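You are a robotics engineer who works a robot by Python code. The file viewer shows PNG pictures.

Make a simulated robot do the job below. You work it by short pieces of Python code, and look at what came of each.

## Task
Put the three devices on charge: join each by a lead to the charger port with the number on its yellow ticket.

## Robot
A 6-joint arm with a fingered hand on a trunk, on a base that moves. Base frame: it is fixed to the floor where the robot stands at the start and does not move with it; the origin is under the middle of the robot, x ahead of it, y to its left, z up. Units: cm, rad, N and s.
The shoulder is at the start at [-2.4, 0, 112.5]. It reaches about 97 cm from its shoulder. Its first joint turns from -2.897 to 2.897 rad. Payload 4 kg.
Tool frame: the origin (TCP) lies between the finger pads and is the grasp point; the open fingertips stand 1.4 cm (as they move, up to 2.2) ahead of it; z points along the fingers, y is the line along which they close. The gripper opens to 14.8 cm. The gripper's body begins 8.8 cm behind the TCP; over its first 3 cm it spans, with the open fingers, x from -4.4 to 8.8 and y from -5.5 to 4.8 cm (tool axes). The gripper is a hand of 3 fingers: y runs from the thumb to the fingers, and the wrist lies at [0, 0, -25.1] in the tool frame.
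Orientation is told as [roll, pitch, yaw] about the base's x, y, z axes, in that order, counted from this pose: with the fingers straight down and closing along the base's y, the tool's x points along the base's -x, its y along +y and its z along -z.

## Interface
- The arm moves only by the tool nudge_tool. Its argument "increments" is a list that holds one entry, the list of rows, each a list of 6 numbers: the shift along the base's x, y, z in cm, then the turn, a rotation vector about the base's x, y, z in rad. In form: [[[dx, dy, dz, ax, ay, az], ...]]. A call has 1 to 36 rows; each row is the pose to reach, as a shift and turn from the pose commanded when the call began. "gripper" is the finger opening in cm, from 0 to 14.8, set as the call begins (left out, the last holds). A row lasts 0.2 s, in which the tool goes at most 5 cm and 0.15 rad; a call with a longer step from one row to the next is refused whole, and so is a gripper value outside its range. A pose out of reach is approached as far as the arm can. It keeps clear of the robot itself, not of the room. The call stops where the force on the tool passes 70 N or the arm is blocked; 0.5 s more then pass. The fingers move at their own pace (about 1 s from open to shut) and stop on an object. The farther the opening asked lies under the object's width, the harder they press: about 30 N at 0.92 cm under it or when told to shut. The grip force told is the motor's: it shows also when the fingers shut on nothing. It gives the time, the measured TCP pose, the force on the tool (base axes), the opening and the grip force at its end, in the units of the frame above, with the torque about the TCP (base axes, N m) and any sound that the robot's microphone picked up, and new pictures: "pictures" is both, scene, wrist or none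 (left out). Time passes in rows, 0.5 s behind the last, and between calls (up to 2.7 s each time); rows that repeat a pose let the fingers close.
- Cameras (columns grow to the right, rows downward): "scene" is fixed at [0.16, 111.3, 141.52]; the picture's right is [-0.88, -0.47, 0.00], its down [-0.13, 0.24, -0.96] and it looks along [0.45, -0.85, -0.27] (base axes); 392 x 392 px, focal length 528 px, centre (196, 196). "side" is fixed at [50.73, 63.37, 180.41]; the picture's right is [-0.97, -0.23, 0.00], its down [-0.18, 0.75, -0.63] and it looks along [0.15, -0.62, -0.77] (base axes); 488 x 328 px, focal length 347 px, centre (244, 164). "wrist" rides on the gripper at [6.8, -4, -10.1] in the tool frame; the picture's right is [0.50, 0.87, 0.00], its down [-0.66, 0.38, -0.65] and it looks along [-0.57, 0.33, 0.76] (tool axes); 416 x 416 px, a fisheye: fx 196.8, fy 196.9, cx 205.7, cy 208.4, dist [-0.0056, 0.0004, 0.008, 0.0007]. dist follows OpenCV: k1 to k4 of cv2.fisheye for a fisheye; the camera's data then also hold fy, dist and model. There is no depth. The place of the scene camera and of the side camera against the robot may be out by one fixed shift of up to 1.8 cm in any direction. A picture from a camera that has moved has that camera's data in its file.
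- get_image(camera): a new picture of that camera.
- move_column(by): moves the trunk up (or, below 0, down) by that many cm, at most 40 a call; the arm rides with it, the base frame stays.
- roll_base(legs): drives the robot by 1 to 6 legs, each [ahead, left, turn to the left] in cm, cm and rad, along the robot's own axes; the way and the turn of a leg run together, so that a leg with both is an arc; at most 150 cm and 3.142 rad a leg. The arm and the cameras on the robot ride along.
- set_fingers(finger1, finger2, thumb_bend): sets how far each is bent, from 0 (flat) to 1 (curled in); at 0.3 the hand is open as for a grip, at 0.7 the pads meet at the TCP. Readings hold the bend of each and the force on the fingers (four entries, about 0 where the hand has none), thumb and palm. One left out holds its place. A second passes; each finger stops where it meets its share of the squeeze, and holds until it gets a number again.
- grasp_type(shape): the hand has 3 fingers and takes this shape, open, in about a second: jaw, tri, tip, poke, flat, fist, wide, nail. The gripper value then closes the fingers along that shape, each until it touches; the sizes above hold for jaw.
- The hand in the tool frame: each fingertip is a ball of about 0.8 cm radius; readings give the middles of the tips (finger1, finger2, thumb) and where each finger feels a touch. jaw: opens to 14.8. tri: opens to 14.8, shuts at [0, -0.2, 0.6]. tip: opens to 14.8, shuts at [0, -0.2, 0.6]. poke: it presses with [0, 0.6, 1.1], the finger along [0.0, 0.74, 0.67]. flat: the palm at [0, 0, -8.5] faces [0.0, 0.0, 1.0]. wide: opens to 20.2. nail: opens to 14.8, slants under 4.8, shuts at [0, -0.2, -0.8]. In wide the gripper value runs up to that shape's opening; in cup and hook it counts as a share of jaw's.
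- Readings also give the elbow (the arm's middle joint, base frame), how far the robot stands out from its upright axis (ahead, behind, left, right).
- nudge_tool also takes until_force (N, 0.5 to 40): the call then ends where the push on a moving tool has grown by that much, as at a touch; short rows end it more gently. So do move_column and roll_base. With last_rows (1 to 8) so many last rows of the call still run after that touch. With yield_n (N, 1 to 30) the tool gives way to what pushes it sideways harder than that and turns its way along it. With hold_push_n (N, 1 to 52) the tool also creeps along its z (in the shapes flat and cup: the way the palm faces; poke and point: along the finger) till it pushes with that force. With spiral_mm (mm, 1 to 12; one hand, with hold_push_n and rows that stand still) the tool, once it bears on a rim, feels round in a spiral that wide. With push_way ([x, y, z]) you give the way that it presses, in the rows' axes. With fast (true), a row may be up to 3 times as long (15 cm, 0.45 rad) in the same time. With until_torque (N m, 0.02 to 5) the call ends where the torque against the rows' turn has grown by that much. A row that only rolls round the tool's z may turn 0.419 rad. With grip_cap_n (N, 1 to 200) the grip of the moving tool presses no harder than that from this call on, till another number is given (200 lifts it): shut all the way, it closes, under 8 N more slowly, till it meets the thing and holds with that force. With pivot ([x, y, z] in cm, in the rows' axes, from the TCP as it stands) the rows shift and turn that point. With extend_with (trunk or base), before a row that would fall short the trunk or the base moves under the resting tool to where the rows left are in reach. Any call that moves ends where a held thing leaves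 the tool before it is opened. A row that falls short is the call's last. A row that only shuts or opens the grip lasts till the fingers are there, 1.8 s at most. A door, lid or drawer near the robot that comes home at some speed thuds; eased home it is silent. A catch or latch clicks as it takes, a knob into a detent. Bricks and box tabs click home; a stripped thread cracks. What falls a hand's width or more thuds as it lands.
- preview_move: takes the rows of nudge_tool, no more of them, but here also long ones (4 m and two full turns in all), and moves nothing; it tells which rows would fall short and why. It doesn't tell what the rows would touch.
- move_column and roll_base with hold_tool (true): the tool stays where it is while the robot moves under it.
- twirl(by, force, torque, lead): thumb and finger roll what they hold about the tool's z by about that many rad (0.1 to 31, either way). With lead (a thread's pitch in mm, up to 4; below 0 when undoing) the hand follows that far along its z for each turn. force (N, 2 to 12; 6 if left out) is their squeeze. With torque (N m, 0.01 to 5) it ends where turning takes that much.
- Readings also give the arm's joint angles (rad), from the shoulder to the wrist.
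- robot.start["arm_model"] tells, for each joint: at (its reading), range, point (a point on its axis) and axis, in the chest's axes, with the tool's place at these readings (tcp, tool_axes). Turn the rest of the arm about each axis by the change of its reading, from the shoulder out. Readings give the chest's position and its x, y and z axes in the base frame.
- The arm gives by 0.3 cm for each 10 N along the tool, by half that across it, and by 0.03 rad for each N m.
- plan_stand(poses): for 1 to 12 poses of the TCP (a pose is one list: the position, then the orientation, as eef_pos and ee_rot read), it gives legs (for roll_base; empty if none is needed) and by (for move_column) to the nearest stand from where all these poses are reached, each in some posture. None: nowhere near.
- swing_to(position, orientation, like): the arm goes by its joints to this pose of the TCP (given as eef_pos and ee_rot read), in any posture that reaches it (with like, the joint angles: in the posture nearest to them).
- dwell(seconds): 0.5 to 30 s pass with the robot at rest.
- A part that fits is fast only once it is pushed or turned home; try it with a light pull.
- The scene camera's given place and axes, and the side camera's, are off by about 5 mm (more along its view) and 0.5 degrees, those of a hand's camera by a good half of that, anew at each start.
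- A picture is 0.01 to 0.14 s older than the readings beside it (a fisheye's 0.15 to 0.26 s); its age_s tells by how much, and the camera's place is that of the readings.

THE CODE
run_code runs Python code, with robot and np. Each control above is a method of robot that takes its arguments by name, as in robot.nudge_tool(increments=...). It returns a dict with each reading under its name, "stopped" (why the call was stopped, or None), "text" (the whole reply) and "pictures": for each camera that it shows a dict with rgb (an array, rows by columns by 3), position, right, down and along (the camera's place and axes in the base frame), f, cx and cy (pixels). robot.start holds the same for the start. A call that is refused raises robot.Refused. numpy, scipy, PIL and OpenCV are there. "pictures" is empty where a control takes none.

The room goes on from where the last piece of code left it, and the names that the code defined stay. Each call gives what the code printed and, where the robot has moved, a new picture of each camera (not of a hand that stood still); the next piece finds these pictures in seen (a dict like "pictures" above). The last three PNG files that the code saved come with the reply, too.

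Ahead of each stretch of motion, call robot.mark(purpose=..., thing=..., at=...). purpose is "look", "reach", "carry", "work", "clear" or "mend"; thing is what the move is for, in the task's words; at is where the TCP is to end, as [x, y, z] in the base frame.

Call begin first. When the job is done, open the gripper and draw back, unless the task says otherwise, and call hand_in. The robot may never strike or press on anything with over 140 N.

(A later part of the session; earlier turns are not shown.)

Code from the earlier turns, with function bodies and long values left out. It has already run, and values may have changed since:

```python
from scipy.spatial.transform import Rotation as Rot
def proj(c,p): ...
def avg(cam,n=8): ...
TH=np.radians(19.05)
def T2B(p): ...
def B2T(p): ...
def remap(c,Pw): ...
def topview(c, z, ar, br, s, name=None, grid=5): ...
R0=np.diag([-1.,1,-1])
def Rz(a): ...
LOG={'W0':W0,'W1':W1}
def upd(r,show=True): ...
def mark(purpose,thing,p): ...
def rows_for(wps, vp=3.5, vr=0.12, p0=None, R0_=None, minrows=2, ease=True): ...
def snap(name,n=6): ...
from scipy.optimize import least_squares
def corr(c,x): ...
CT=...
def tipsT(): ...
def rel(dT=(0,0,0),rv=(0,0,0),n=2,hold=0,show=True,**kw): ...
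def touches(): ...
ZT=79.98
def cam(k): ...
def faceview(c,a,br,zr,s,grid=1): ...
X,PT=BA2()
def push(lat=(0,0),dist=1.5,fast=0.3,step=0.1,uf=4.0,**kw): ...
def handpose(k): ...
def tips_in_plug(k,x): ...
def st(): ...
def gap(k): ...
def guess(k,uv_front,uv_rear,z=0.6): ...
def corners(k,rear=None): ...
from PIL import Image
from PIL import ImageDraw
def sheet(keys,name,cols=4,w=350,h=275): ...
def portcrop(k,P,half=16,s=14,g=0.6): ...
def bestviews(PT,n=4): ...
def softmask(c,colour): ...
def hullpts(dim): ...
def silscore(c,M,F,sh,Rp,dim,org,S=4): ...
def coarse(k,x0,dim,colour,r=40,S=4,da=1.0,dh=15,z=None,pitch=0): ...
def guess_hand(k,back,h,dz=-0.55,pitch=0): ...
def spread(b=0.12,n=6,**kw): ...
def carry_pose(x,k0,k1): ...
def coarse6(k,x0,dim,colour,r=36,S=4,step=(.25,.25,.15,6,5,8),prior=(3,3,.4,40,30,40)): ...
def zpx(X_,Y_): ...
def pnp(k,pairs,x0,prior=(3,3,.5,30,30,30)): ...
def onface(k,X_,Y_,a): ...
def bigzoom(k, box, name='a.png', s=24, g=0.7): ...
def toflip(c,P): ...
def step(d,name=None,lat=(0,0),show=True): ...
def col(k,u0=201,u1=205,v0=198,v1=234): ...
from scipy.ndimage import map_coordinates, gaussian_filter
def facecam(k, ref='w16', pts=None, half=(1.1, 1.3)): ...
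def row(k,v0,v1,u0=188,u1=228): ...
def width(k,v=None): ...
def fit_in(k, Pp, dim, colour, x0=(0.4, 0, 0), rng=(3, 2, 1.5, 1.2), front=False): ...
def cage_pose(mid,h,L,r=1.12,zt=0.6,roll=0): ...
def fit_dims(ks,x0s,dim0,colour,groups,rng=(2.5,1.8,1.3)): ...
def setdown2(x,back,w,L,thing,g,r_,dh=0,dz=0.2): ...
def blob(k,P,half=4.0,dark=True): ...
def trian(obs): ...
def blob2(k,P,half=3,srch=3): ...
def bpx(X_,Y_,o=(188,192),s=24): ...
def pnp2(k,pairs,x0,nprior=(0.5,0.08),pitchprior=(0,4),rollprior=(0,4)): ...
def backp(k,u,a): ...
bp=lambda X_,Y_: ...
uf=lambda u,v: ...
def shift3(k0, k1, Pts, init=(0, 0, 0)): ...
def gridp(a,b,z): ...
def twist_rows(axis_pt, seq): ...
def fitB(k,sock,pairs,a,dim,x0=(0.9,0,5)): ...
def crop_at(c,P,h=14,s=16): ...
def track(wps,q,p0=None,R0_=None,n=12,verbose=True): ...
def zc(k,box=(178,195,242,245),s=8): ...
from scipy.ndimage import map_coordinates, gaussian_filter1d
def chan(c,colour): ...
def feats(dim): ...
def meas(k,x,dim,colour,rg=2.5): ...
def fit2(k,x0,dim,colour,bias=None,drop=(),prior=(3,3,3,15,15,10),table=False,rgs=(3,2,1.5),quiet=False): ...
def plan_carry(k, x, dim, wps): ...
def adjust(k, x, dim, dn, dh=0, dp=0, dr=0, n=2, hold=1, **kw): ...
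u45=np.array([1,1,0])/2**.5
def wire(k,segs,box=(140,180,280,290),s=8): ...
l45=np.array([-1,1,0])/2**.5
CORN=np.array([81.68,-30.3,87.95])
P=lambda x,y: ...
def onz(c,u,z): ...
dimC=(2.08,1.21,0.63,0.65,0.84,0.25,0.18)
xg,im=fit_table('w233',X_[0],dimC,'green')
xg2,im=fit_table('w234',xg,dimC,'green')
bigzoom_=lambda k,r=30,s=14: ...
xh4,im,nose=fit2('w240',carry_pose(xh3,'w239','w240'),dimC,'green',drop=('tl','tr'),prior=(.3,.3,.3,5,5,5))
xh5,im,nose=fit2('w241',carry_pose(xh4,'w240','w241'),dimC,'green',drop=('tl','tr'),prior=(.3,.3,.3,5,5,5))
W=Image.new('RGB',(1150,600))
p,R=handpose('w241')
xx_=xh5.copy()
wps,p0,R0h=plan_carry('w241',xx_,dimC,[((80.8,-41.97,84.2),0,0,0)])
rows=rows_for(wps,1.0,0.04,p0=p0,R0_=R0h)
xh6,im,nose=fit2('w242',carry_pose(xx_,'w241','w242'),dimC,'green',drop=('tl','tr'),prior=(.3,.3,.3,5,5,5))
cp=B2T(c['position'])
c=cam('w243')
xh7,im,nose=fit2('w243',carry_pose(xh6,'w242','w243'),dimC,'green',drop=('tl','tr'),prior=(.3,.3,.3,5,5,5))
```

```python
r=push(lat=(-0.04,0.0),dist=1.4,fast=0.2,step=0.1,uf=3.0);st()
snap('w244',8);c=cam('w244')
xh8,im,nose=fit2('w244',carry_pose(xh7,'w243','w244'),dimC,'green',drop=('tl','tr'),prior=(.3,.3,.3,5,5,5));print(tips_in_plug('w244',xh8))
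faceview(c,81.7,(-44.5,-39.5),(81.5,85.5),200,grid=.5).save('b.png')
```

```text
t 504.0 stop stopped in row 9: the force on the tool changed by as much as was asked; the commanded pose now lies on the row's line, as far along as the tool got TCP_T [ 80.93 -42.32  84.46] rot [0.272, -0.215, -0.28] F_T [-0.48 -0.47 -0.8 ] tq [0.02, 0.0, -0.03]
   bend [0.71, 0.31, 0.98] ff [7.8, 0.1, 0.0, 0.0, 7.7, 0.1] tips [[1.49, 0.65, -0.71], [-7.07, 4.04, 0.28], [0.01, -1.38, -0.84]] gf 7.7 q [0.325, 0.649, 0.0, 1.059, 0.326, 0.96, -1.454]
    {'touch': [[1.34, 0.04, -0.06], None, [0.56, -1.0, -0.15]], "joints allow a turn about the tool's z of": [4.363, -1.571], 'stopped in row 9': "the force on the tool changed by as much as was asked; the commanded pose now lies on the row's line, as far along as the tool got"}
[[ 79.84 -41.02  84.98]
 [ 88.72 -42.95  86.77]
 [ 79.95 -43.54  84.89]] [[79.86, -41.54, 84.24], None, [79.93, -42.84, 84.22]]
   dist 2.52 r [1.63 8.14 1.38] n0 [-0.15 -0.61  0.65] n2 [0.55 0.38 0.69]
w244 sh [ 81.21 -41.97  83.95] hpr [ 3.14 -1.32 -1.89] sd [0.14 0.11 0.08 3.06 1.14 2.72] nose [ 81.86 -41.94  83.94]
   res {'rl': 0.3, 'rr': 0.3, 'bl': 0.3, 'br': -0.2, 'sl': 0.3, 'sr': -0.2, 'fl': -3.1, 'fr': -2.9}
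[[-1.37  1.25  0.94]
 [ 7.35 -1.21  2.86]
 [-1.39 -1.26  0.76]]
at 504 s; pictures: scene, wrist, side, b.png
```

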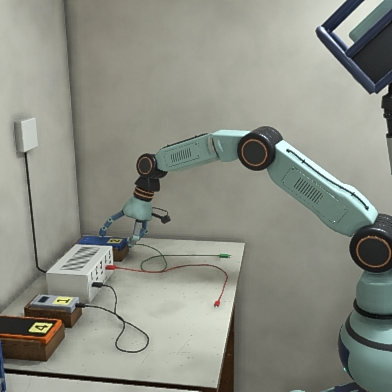

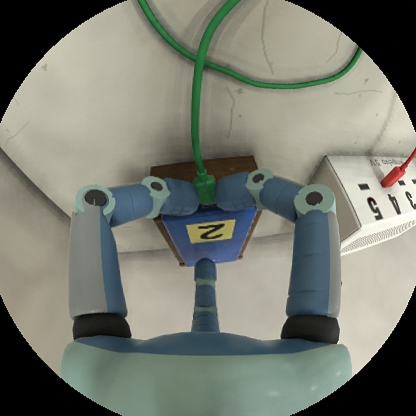

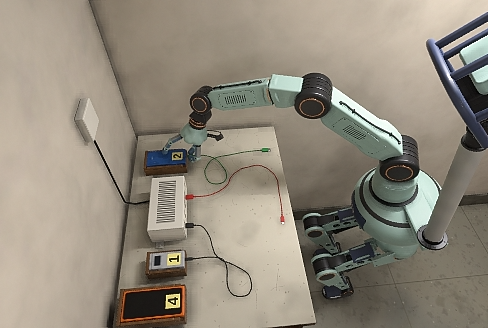

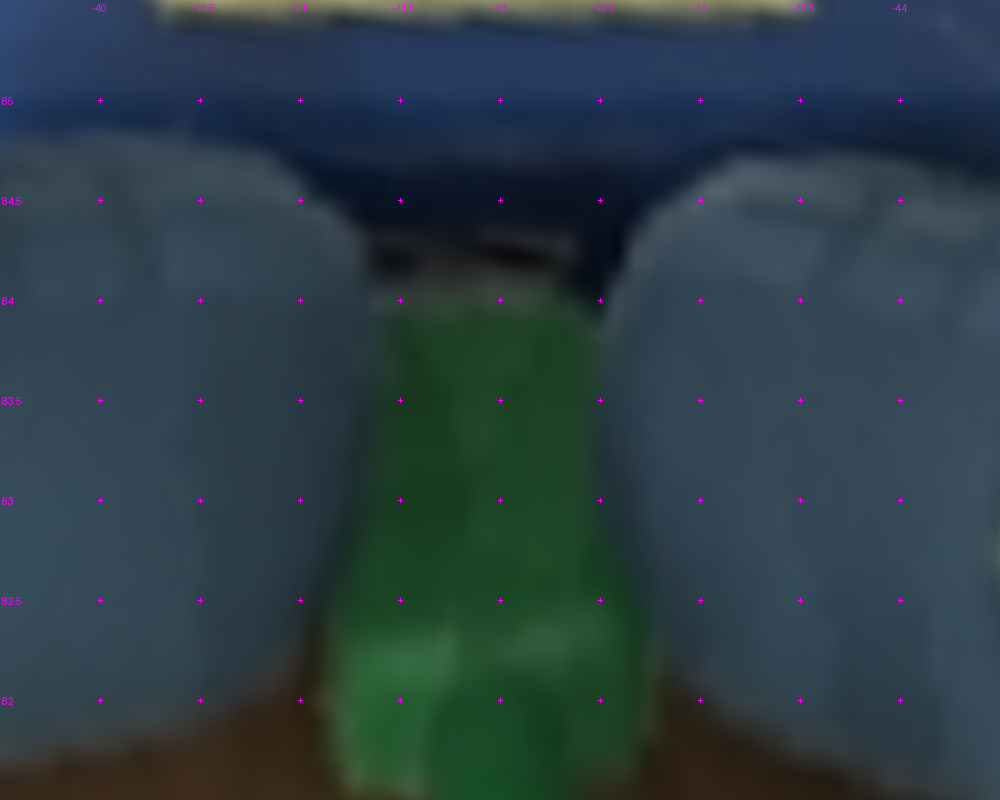

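```python
W=Image.new('RGB',(1200,1100))
for i,k in enumerate(['w243','w244']):
    W.paste(Image.fromarray(LOG[k]['rgb'][170:220,182:232]).resize((600,600),Image.BICUBIC).rotate(180),(600*i,0))
    W.paste(faceview(cam(k),81.7,(-47,-37),(78.5,86.8),60),(600*i,600))
    print(B2T(handpose(k)[0]),B2T(LOG[k]['tcp']))
from PIL import ImageEnhance
ImageEnhance.Brightness(W).enhance(1.8).save('a.png')
```

```text
[ 80.22 -42.06  84.46] [ 80.23 -42.08  84.35]
[ 80.89 -42.07  84.36] [ 80.93 -42.32  84.46]
at 504 s; pictures: a.png
```

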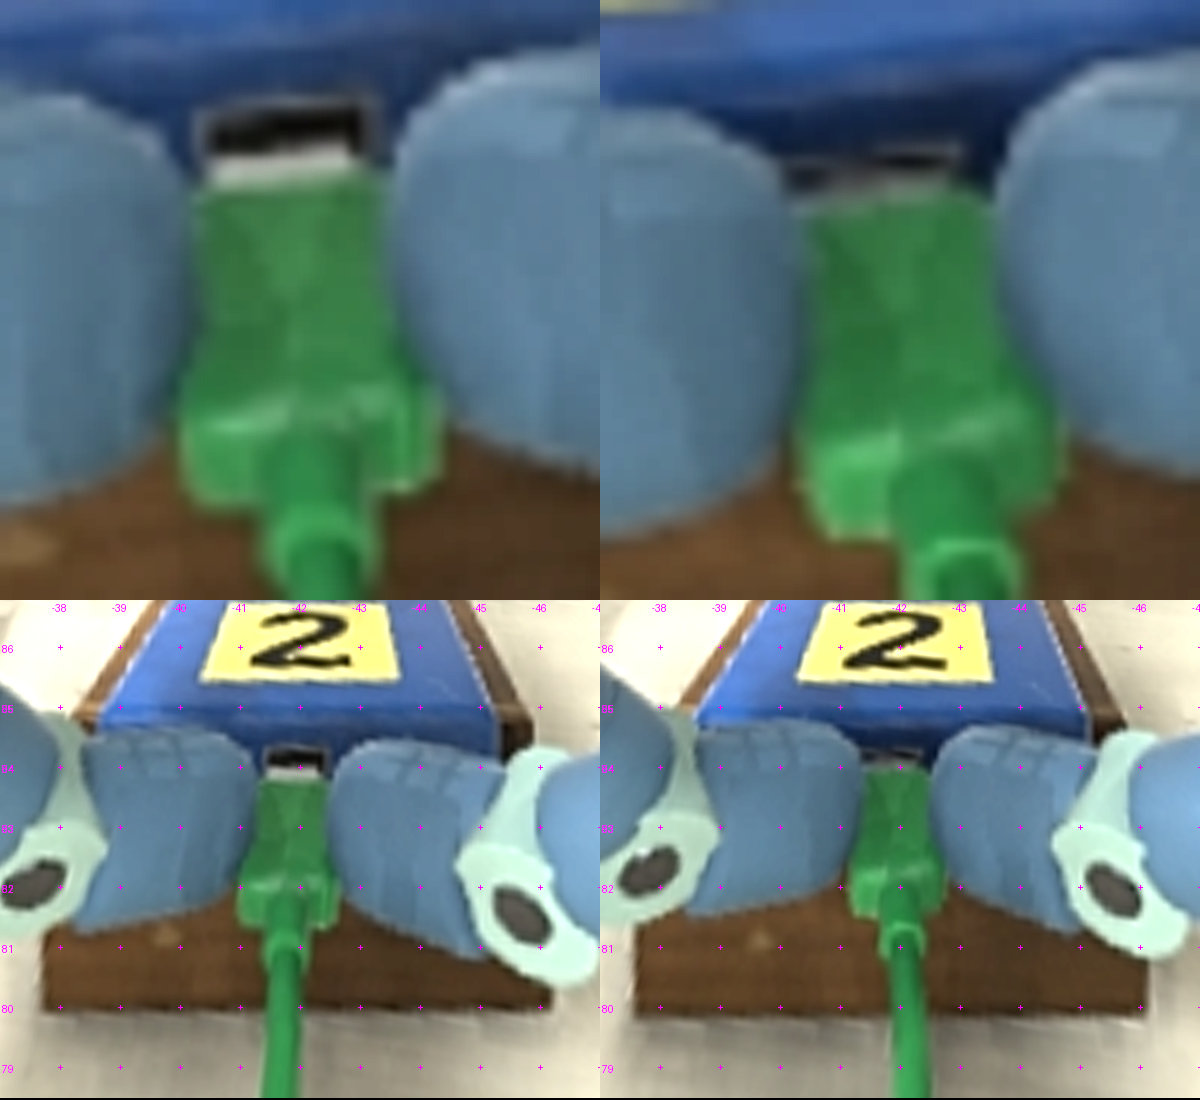

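```python
r=step(0.4,'w245',lat=(0.08,0.06));st();print(tipsT(),touches())
def two(ks,a=81.7,br=(-47,-37)):
    W=Image.new('RGB',(600*len(ks),1100))
    for i,k in enumerate(ks):
        W.paste(Image.fromarray(LOG[k]['rgb'][170:220,182:232]).resize((600,600),Image.BICUBIC).rotate(180),(600*i,0))
        W.paste(faceview(cam(k),a,br,(78.5,86.8),60),(600*i,600))
        print(k,B2T(handpose(k)[0]),B2T(LOG[k]['tcp']))
    ImageEnhance.Brightness(W).enhance(1.7).save('a.png')
two(['w244','w245'])
```

```text
t 505.0 None TCP [ 81.22 -42.25  84.4 ] F [-2.67 -0.98  0.7 ] mean [-2.67 -0.98  0.7 ] ff [7.4, 0.1, 0.0, 0.1, 7.7, 0.1] [1.56, 0.5, -0.68] [0.01, -1.38, -0.84] []
   dist 2.44 r [1.64 8.14 1.38] n0 [-0.13 -0.64  0.6 ] n2 [0.52 0.39 0.85]
[[ 80.   -41.03  84.84]
 [ 89.01 -42.88  86.7 ]
 [ 80.24 -43.46  84.83]] [[79.98, -41.57, 84.13], None, [80.29, -42.77, 84.02]]
w244 [ 80.89 -42.07  84.36] [ 80.93 -42.32  84.46]
w245 [ 81.15 -42.23  84.38] [ 81.22 -42.25  84.4 ]
at 505 s; pictures: scene, wrist, side, a.png
```

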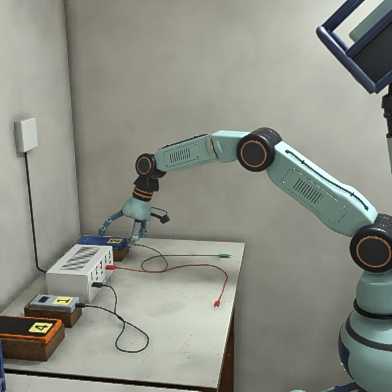

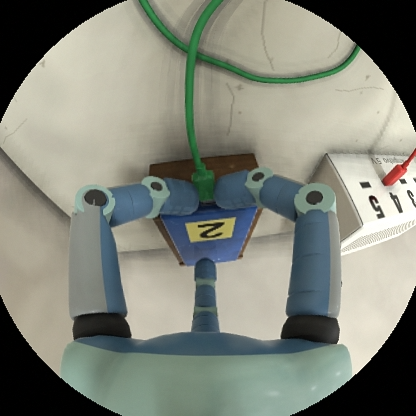

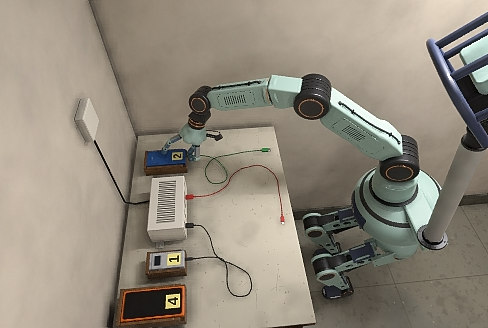

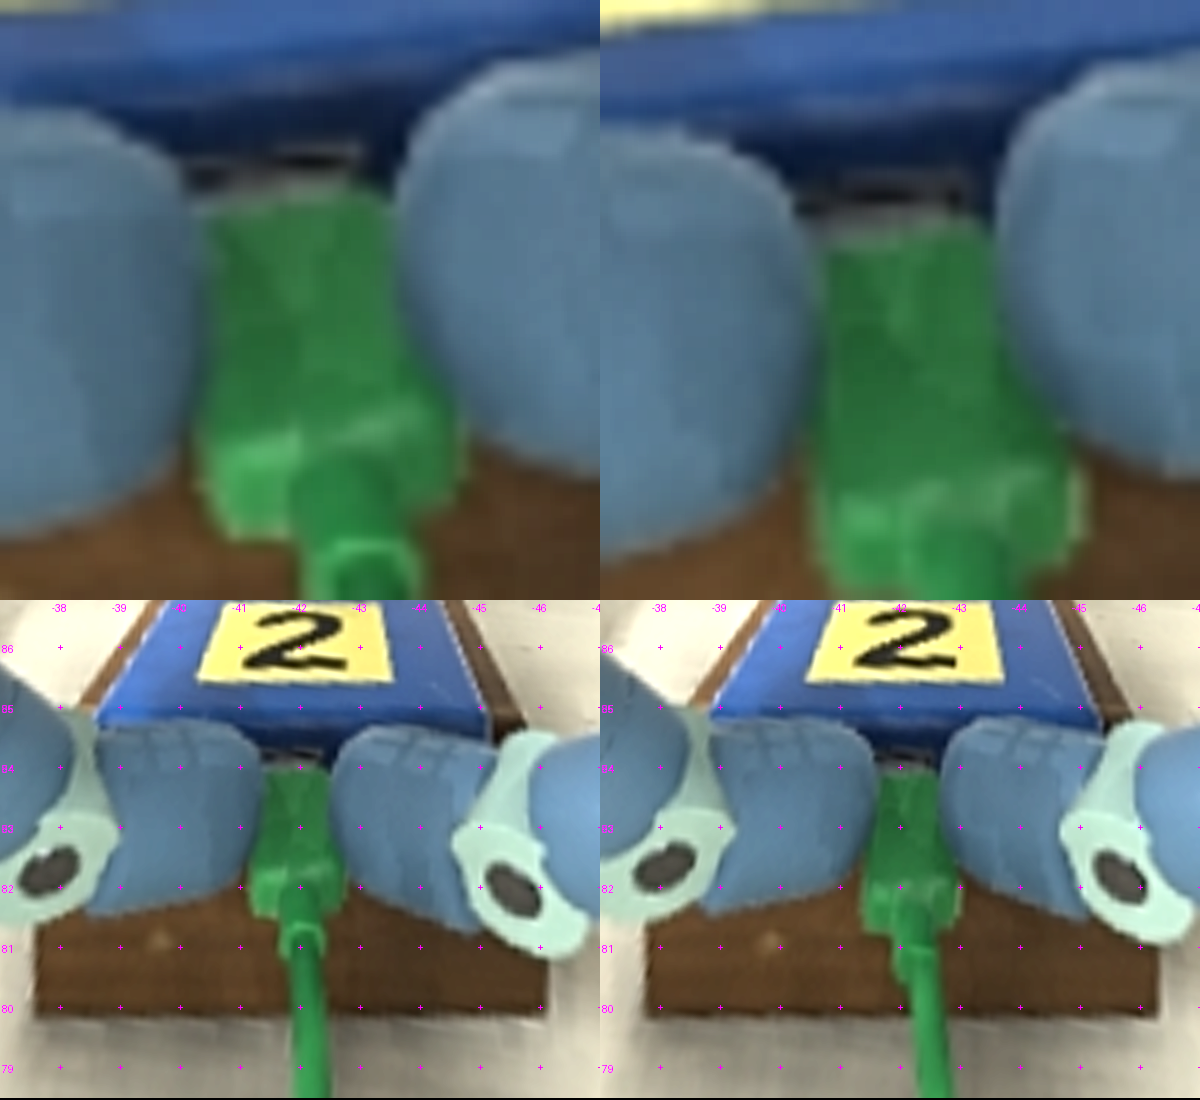

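```python
x9=carry_pose(xh8,'w244','w245');x9[0]-=0.3
xh9,im,nose=fit2('w245',x9,dimC,'green',drop=('tl','tr','fl','fr'),prior=(.2,.2,.2,4,5,4));print(tips_in_plug('w245',xh9));im.save('b.png')
r=adjust('w245',xh9,dimC,(-0.4,0.0,0.08),dh=-3,dp=0,dr=1,n=3,hold=0);st()
snap('w246',8);c=cam('w246')
xh10,im,nose=fit2('w246',carry_pose(xh9,'w245','w246'),dimC,'green',drop=('tl','tr','fl','fr'),prior=(.2,.2,.2,4,5,4));print(tips_in_plug('w246',xh10))
two(['w245','w246'])
```

```text
w245 sh [ 81.14 -42.16  83.96] hpr [ 3.61  1.91 -1.77] sd [0.11 0.1  0.07 2.79 1.14 2.46] nose [ 81.79 -42.12  83.98]
   res {'rl': -0.0, 'rr': -0.0, 'bl': 0.1, 'br': -0.0, 'sl': 0.2, 'sr': -0.1}
[[-1.1   1.2   0.93]
 [ 7.82 -1.25  2.45]
 [-1.02 -1.24  0.85]]
t 505.8 stop None TCP_T [ 80.87 -42.11  84.58] rot [0.292, -0.203, -0.33] F_T [-0.41  0.35 -0.7 ] tq [0.03, -0.03, 0.02]
   bend [0.71, 0.31, 0.98] ff [7.4, 0.0, 0.0, 0.0, 7.3, 0.0] tips [[1.54, 0.65, -0.71], [-7.07, 4.04, 0.28], [0.0, -1.29, -0.91]] gf 7.8 q [0.326, 0.644, 0.0, 1.068, 0.34, 0.956, -1.412]
    {'touch': [[1.28, -0.05, -0.06], None, [0.53, -0.89, -0.16]], "joints allow a turn about the tool's z of": [4.363, -1.571]}
   dist 2.48 r [1.67 8.14 1.29] n0 [-0.26 -0.7   0.65] n2 [0.53 0.4  0.75]
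w246 sh [ 80.94 -42.    84.09] hpr [ 0.19 -2.77 -1.06] sd [0.11 0.1  0.07 2.89 0.98 2.38] nose [ 81.59 -41.99  84.06]
   res {'rl': 0.0, 'rr': -0.0, 'bl': -0.0, 'br': -0.1, 'sl': -0.1, 'sr': 0.0}
[[-1.13  1.21  0.94]
 [ 7.57 -1.28  3.08]
 [-1.08 -1.27  0.85]]
w245 [ 81.15 -42.23  84.38] [ 81.22 -42.25  84.4 ]
w246 [ 80.91 -42.14  84.52] [ 80.87 -42.11  84.58]
at 506 s; pictures: scene, wrist, side, b.png, a.png
```

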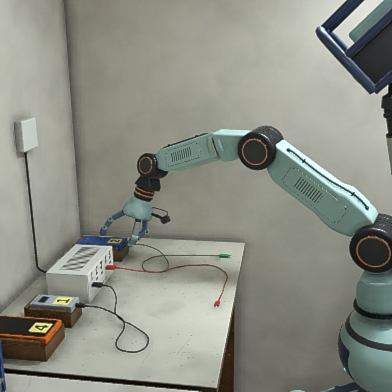

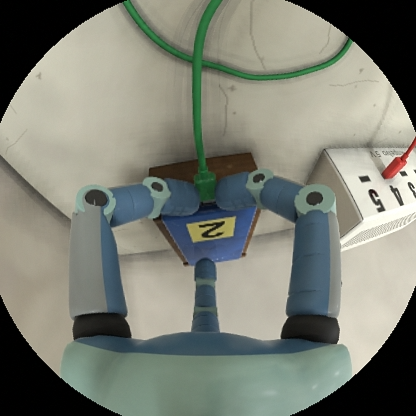

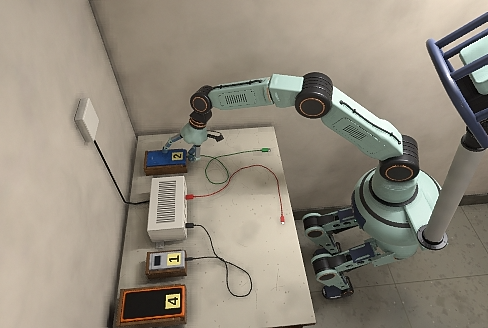

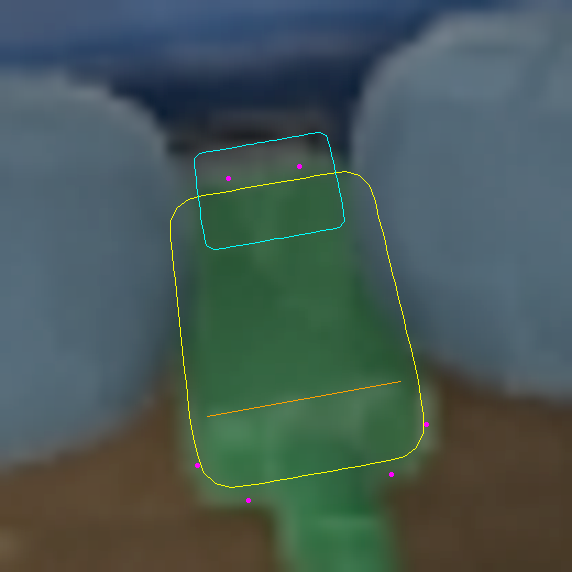

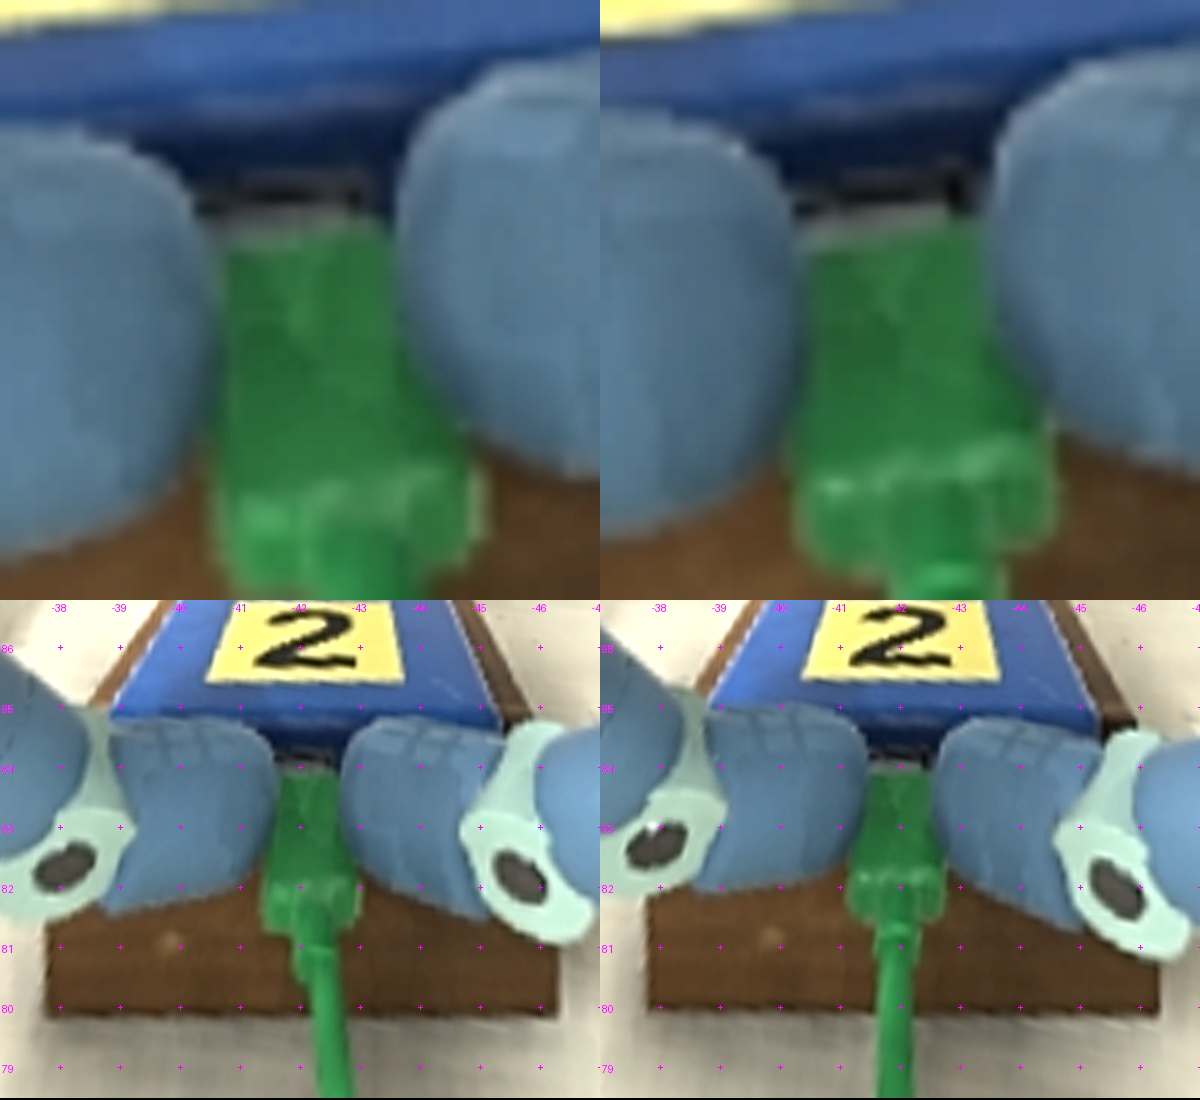

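```python
r=adjust('w246',xh10,dimC,(0.0,0.0,0.12),dh=0,dp=2.0,dr=0,n=2,hold=0);st()
snap('w247',8);c=cam('w247')
xh11,im,nose=fit2('w247',carry_pose(xh10,'w246','w247'),dimC,'green',drop=('tl','tr','fl','fr'),prior=(.2,.2,.2,4,5,4));print(tips_in_plug('w247',xh11))
two(['w246','w247'])
def prof(k,a=81.85,b0=-42.0):
    c=cam(k);Z=np.arange(85.6,83.4,-0.02);B=np.arange(b0-.25,b0+.26,.05);ZZ,BB=np.meshgrid(Z,B,indexing='ij')
    return Z,remap(c,T2B(np.stack([np.full_like(ZZ,a),BB,ZZ],-1))).astype(float).mean(1)
import matplotlib;matplotlib.use('Agg');import matplotlib.pyplot as plt
```

```text
t 506.5 stop None TCP_T [ 81.05 -42.16  84.66] rot [0.314, -0.228, -0.338] F_T [-0.1 -0.6 -1.6] tq [-0.02, 0.02, -0.02]
   bend [0.71, 0.31, 0.98] ff [7.1, 0.0, 0.0, 0.1, 7.3, 0.0] tips [[1.54, 0.65, -0.71], [-7.07, 4.04, 0.28], [0.0, -1.29, -0.91]] gf 7.0 q [0.33, 0.621, 0.0, 1.119, 0.368, 0.902, -1.442]
    {'touch': [[1.29, 0.01, -0.06], None, [0.55, -0.93, -0.15]], "joints allow a turn about the tool's z of": [4.363, -1.571]}
   dist 2.48 r [1.67 8.14 1.29] n0 [-0.25 -0.64  0.65] n2 [0.55 0.36 0.76]
w247 sh [ 80.85 -41.83  84.18] hpr [ 0.55 -3.06 -2.19] sd [0.11 0.1  0.07 2.88 0.92 2.28] nose [ 81.5  -41.83  84.15]
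   res {'rl': -0.0, 'rr': -0.0, 'bl': -0.0, 'br': -0.0, 'sl': -0.2, 'sr': 0.1}
[[-1.17  1.2   0.97]
 [ 7.43 -1.39  3.41]
 [-1.13 -1.28  0.83]]
w246 [ 80.91 -42.14  84.52] [ 80.87 -42.11  84.58]
w247 [ 80.8  -41.97  84.66] [ 81.05 -42.16  84.66]
Traceback (most recent call last):
  File "code347", line 8, in <module>
    import matplotlib;matplotlib.use('Agg');import matplotlib.pyplot as plt
    ^^^^^^^^^^^^^^^^^
ModuleNotFoundError: No module named 'matplotlib'
at 507 s; pictures: scene, wrist, side, a.png
```

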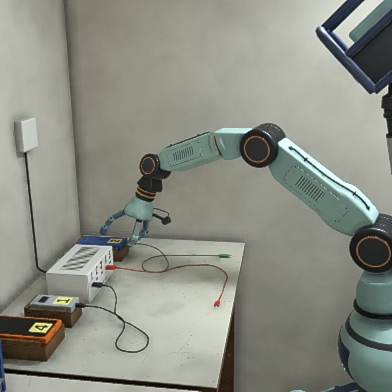

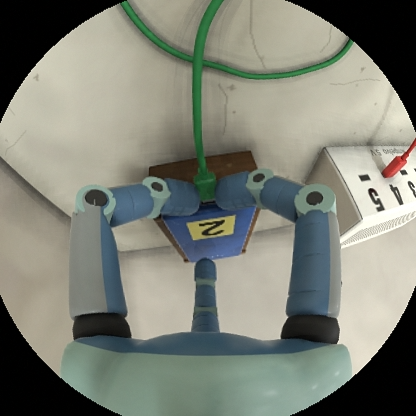

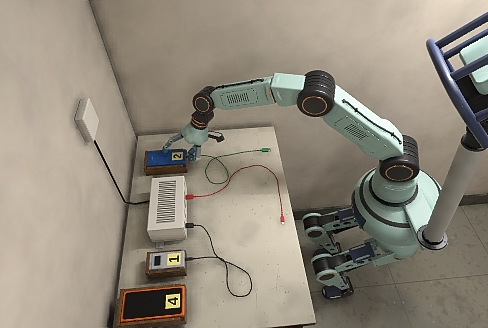

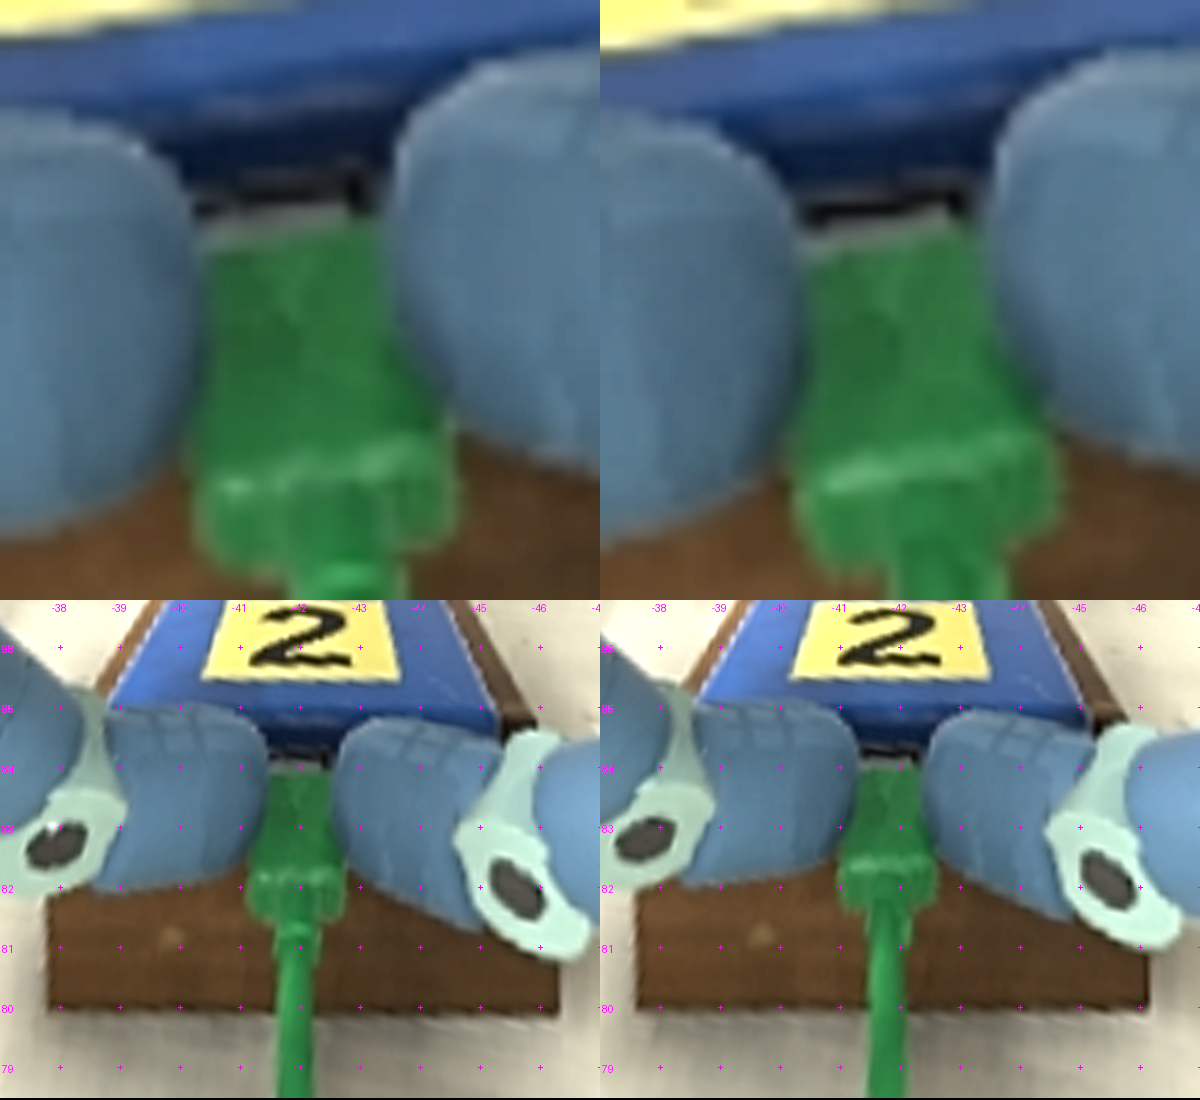

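```python
bs={'w241':-41.97,'w242':-42.06,'w243':-41.92,'w244':-41.85,'w245':-42.05,'w246':-42.0,'w247':-41.85}
W=Image.new('RGB',(1200,900),'white');d=ImageDraw.Draw(W)
for i,(k,b0) in enumerate(bs.items()):
    Z,Pf=prof(k,81.8,b0);y0=125*i
    for ch,col in enumerate(['red','green','blue']):
        d.line([(int((85.6-z)*540),y0+120-v*0.9) for z,v in zip(Z,Pf[:,ch])],fill=col)
    d.text((0,y0),k,fill='black')
for z in np.arange(83.4,85.61,.1):
    x=(85.6-z)*540;d.line([(x,0),(x,880)],fill=(220,220,220));d.text((x-10,885),'%.1f'%z,fill='black')
W.save('a.png')
```

```text
at 507 s; pictures: a.png
```

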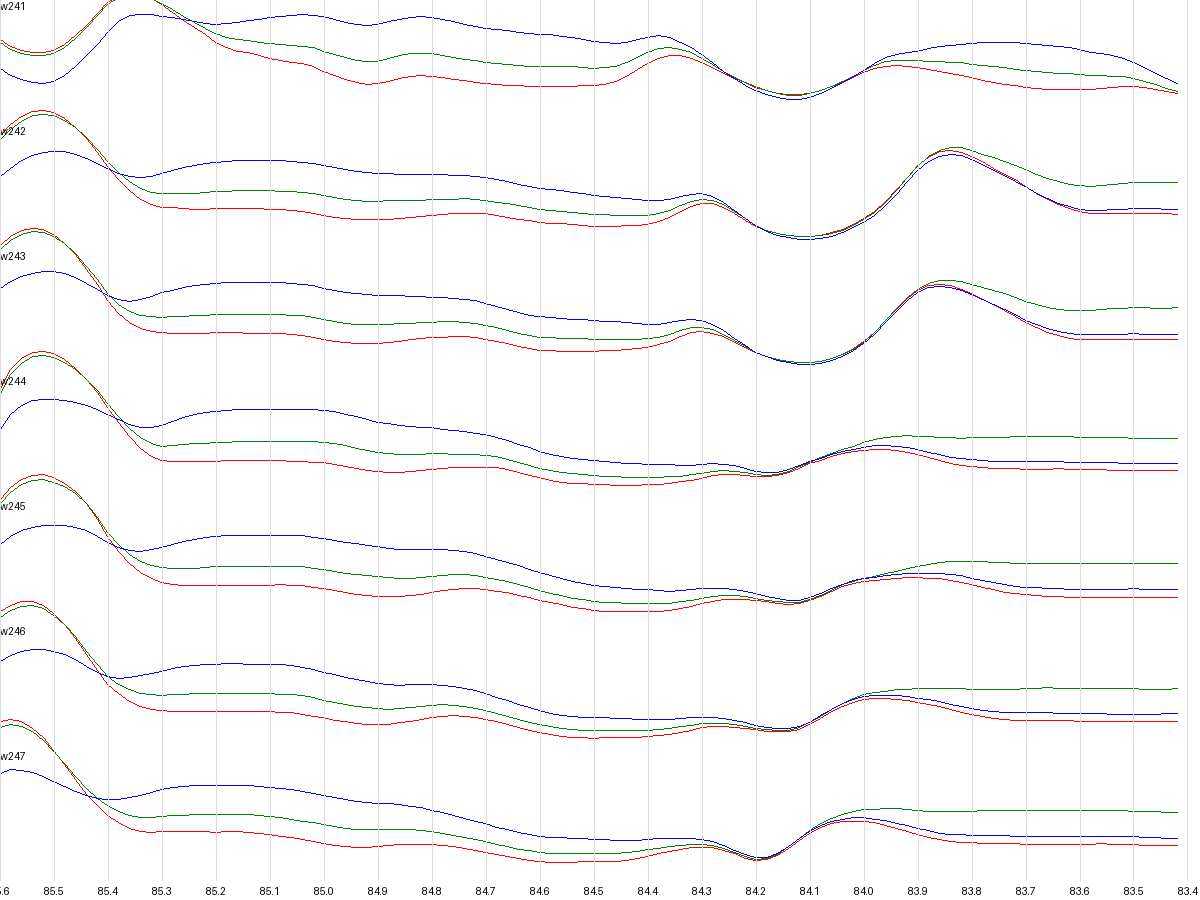

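```python
mark('mend','green lead: small plug into device 2',T2B([80.6,-42.1,84.7]))
r=rel((-0.32,0,0.0),n=2,hold=1);st()
snap('w248',8);c=cam('w248')
xh12,im,nose=fit2('w248',carry_pose(xh11,'w247','w248'),dimC,'green',drop=('tl','tr','fl','fr'),prior=(.2,.2,.2,4,5,4));print(tips_in_plug('w248',xh12))
two(['w247','w248'])
def profs(bs,a=81.8,name='b.png'):
    W=Image.new('RGB',(1200,160*len(bs)+30),'white');d=ImageDraw.Draw(W)
    for z in np.arange(83.4,85.61,.1):
        x=(85.6-z)*540;d.line([(x,0),(x,160*len(bs))],fill=(220,220,220));d.text((x-10,160*len(bs)+10),'%.1f'%z,fill='black')
    for i,(k,b0) in enumerate(bs.items()):
        Z,Pf=prof(k,a,b0);y0=160*i
        for ch,col in enumerate(['red','green','blue']):
            d.line([(int((85.6-z)*540),y0+160-v*1.2) for z,v in zip(Z,Pf[:,ch])],fill=col)
        d.text((0,y0),k,fill='black')
    W.save(name)
profs({'w247':-41.85,'w248':-41.95})
```

```text
t 507.2 stop None TCP_T [ 80.61 -42.15  84.67] rot [0.316, -0.231, -0.335] F_T [-0.53  0.29 -0.5 ] tq [0.0, 0.0, 0.05]
   bend [0.71, 0.31, 0.98] ff [7.5, 0.0, 0.0, 0.0, 7.4, 0.1] tips [[1.54, 0.65, -0.71], [-7.07, 4.04, 0.28], [0.0, -1.29, -0.91]] gf 7.9 q [0.332, 0.613, 0.0, 1.134, 0.372, 0.897, -1.449]
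    {'touch': [[1.26, -0.09, -0.05], None, [0.53, -0.94, -0.08]], "joints allow a turn about the tool's z of": [4.363, -1.571]}
   dist 2.48 r [1.67 8.14 1.29] n0 [-0.28 -0.74  0.66] n2 [0.53 0.35 0.83]
w248 sh [ 80.56 -41.84  84.13] hpr [ 0.62 -2.77 -2.14] sd [0.11 0.1  0.06 2.84 0.92 2.24] nose [ 81.21 -41.84  84.1 ]
   res {'rl': -0.0, 'rr': -0.0, 'bl': 0.0, 'br': 0.0, 'sl': 0.0, 'sr': 0.0}
[[-1.18  1.2   0.97]
 [ 7.43 -1.39  3.37]
 [-1.13 -1.28  0.83]]
w247 [ 80.8  -41.97  84.66] [ 81.05 -42.16  84.66]
w248 [ 80.51 -41.98  84.61] [ 80.61 -42.15  84.67]
at 507 s; pictures: scene, wrist, side, a.png, b.png
```

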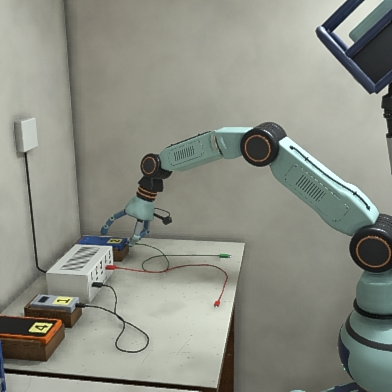

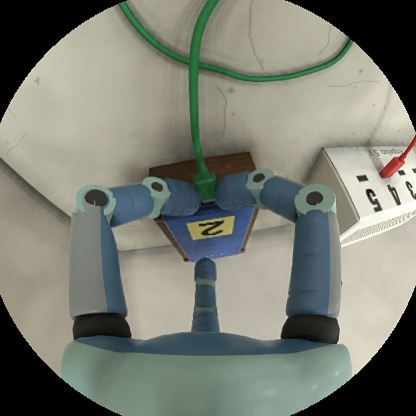

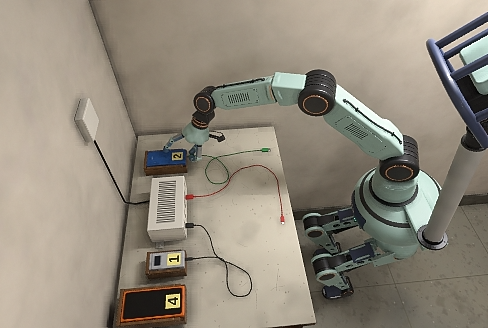

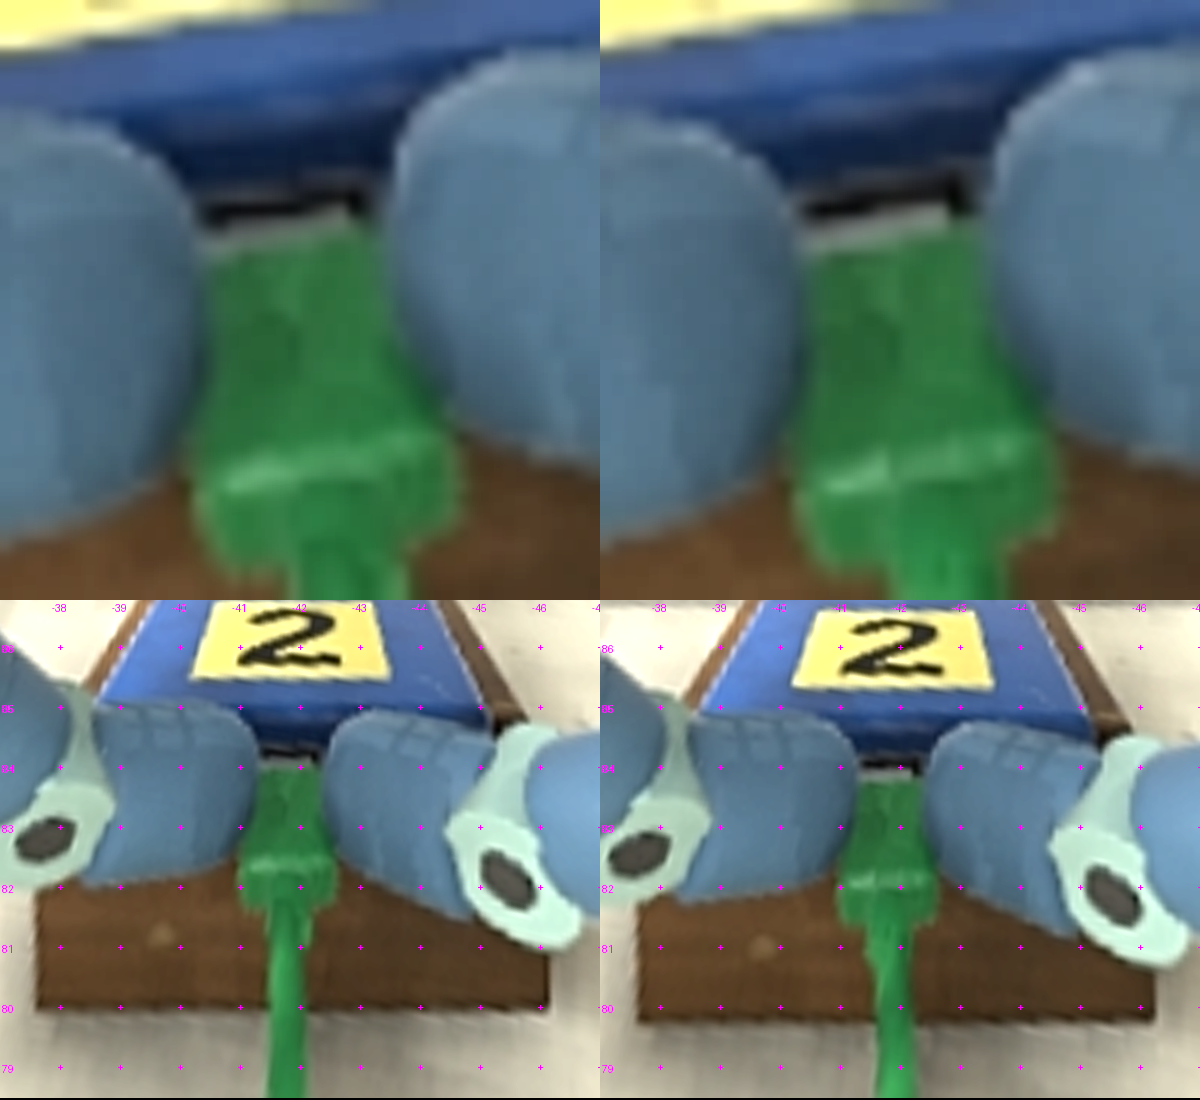

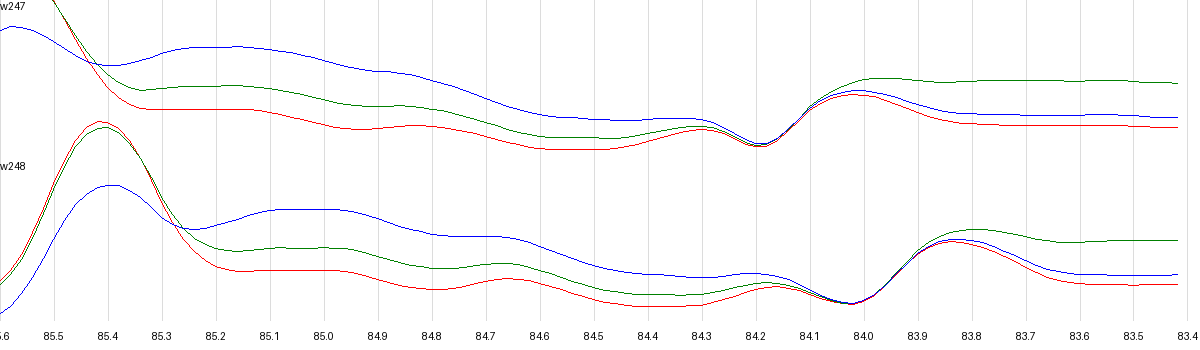

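```python
def devpose(k,ref,pts,w=None,sig=0.8,verbose=True):
    # shift of the camera (T frame) that makes frame k agree with frame ref on the 3D points pts
    def F(k):
        im=LOG[k]['rgb'].astype(float);g=np.log(im+12)
        return [gaussian_filter(g[...,i],sig)-gaussian_filter(g[...,i],4) for i in range(3)]
    def S(Fs,c):
        U=proj(c,T2B(pts));return np.stack([map_coordinates(f,[U[:,1],U[:,0]],order=3) for f in Fs],1)
    c0=cam(ref);A=S(F(ref),c0);Fk=F(k);c=cam(k)
    def mk(x):
        cc=dict(c);cc['position']=c['position']+T2B(x[:3]);dR=Rot.from_rotvec(x[3:6]).as_matrix()
        for n in('right','down','along'):cc[n]=dR@c[n]
        return cc
    s=least_squares(lambda x:np.r_[((S(Fk,mk(x))-A)/0.06).ravel()/3,x[:3]/.3,x[3:]/.003],np.zeros(6),loss='soft_l1',x_scale=[.1]*3+[.003]*3,diff_step=None)
    return s.x,mk(s.x),np.sqrt(np.mean(s.fun**2))
from scipy.ndimage import gaussian_filter
AA,BB=np.meshgrid(np.arange(82.4,93,0.25),np.arange(-46.2,-37.7,0.1));pts=np.stack([AA.ravel(),BB.ravel(),np.full(AA.size,85.0)],1)
pts=pts[(pts[:,0]>83.5)|(np.abs(pts[:,1]+42)<2.6)]
for k in ['w242','w243','w244','w245','w246','w247','w248']:
    x,cc,e=devpose(k,'w243',pts)
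    ct=corr(CT,X);Mc=np.stack([cc['right'],cc['down'],cc['along']],1);Mt=np.stack([ct['right'],ct['down'],ct['along']],1);R=Mc@Mt.T
    print(k,x[:3].round(3),np.degrees(x[3:]).round(2),'tcp vs device',B2T(cc['position']-R@ct['position']).round(2),round(e,2))
```

```text
w242 [0.05 0.17 0.14] [-0.17  0.49 -0.2 ] tcp vs device [ 79.94 -42.09  84.62] 0.24
w243 [0. 0. 0.] [0. 0. 0.] tcp vs device [ 80.22 -42.06  84.46] 0.0
w244 [ 0.03 -0.13  0.17] [-0.1   0.46  0.04] tcp vs device [ 80.86 -42.18  84.45] 0.25
w245 [0.04 0.04 0.19] [0.01 0.61 0.04] tcp vs device [ 81.12 -42.16  84.46] 0.28
w246 [ 0.09 -0.09  0.04] [-0.23  0.17  0.68] tcp vs device [ 80.97 -42.12  84.52] 0.33
w247 [ 0.17 -0.17  0.03] [-0.1   0.54  0.09] tcp vs device [ 80.91 -42.11  84.59] 0.37
w248 [ 0.16 -0.12  0.03] [0.11 0.02 0.09] tcp vs device [ 80.67 -42.08  84.65] 0.36
at 507 s; pictures: none, as the robot has not moved
```

```python
print(CORN,u45,l45)
LOG['s248']=avg('side',8)
topview(LOG['s248'],ZT+.2,(48,86),(-58,-16),22).save('a.png')
topview(cam('w241'),ZT+.2,(60,83),(-54,-26),32,grid=2).save('b.png')
```

```text
[ 81.68 -30.3   87.95] [0.71 0.71 0.  ] [-0.71  0.71  0.  ]
at 507 s; pictures: a.png, b.png
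```

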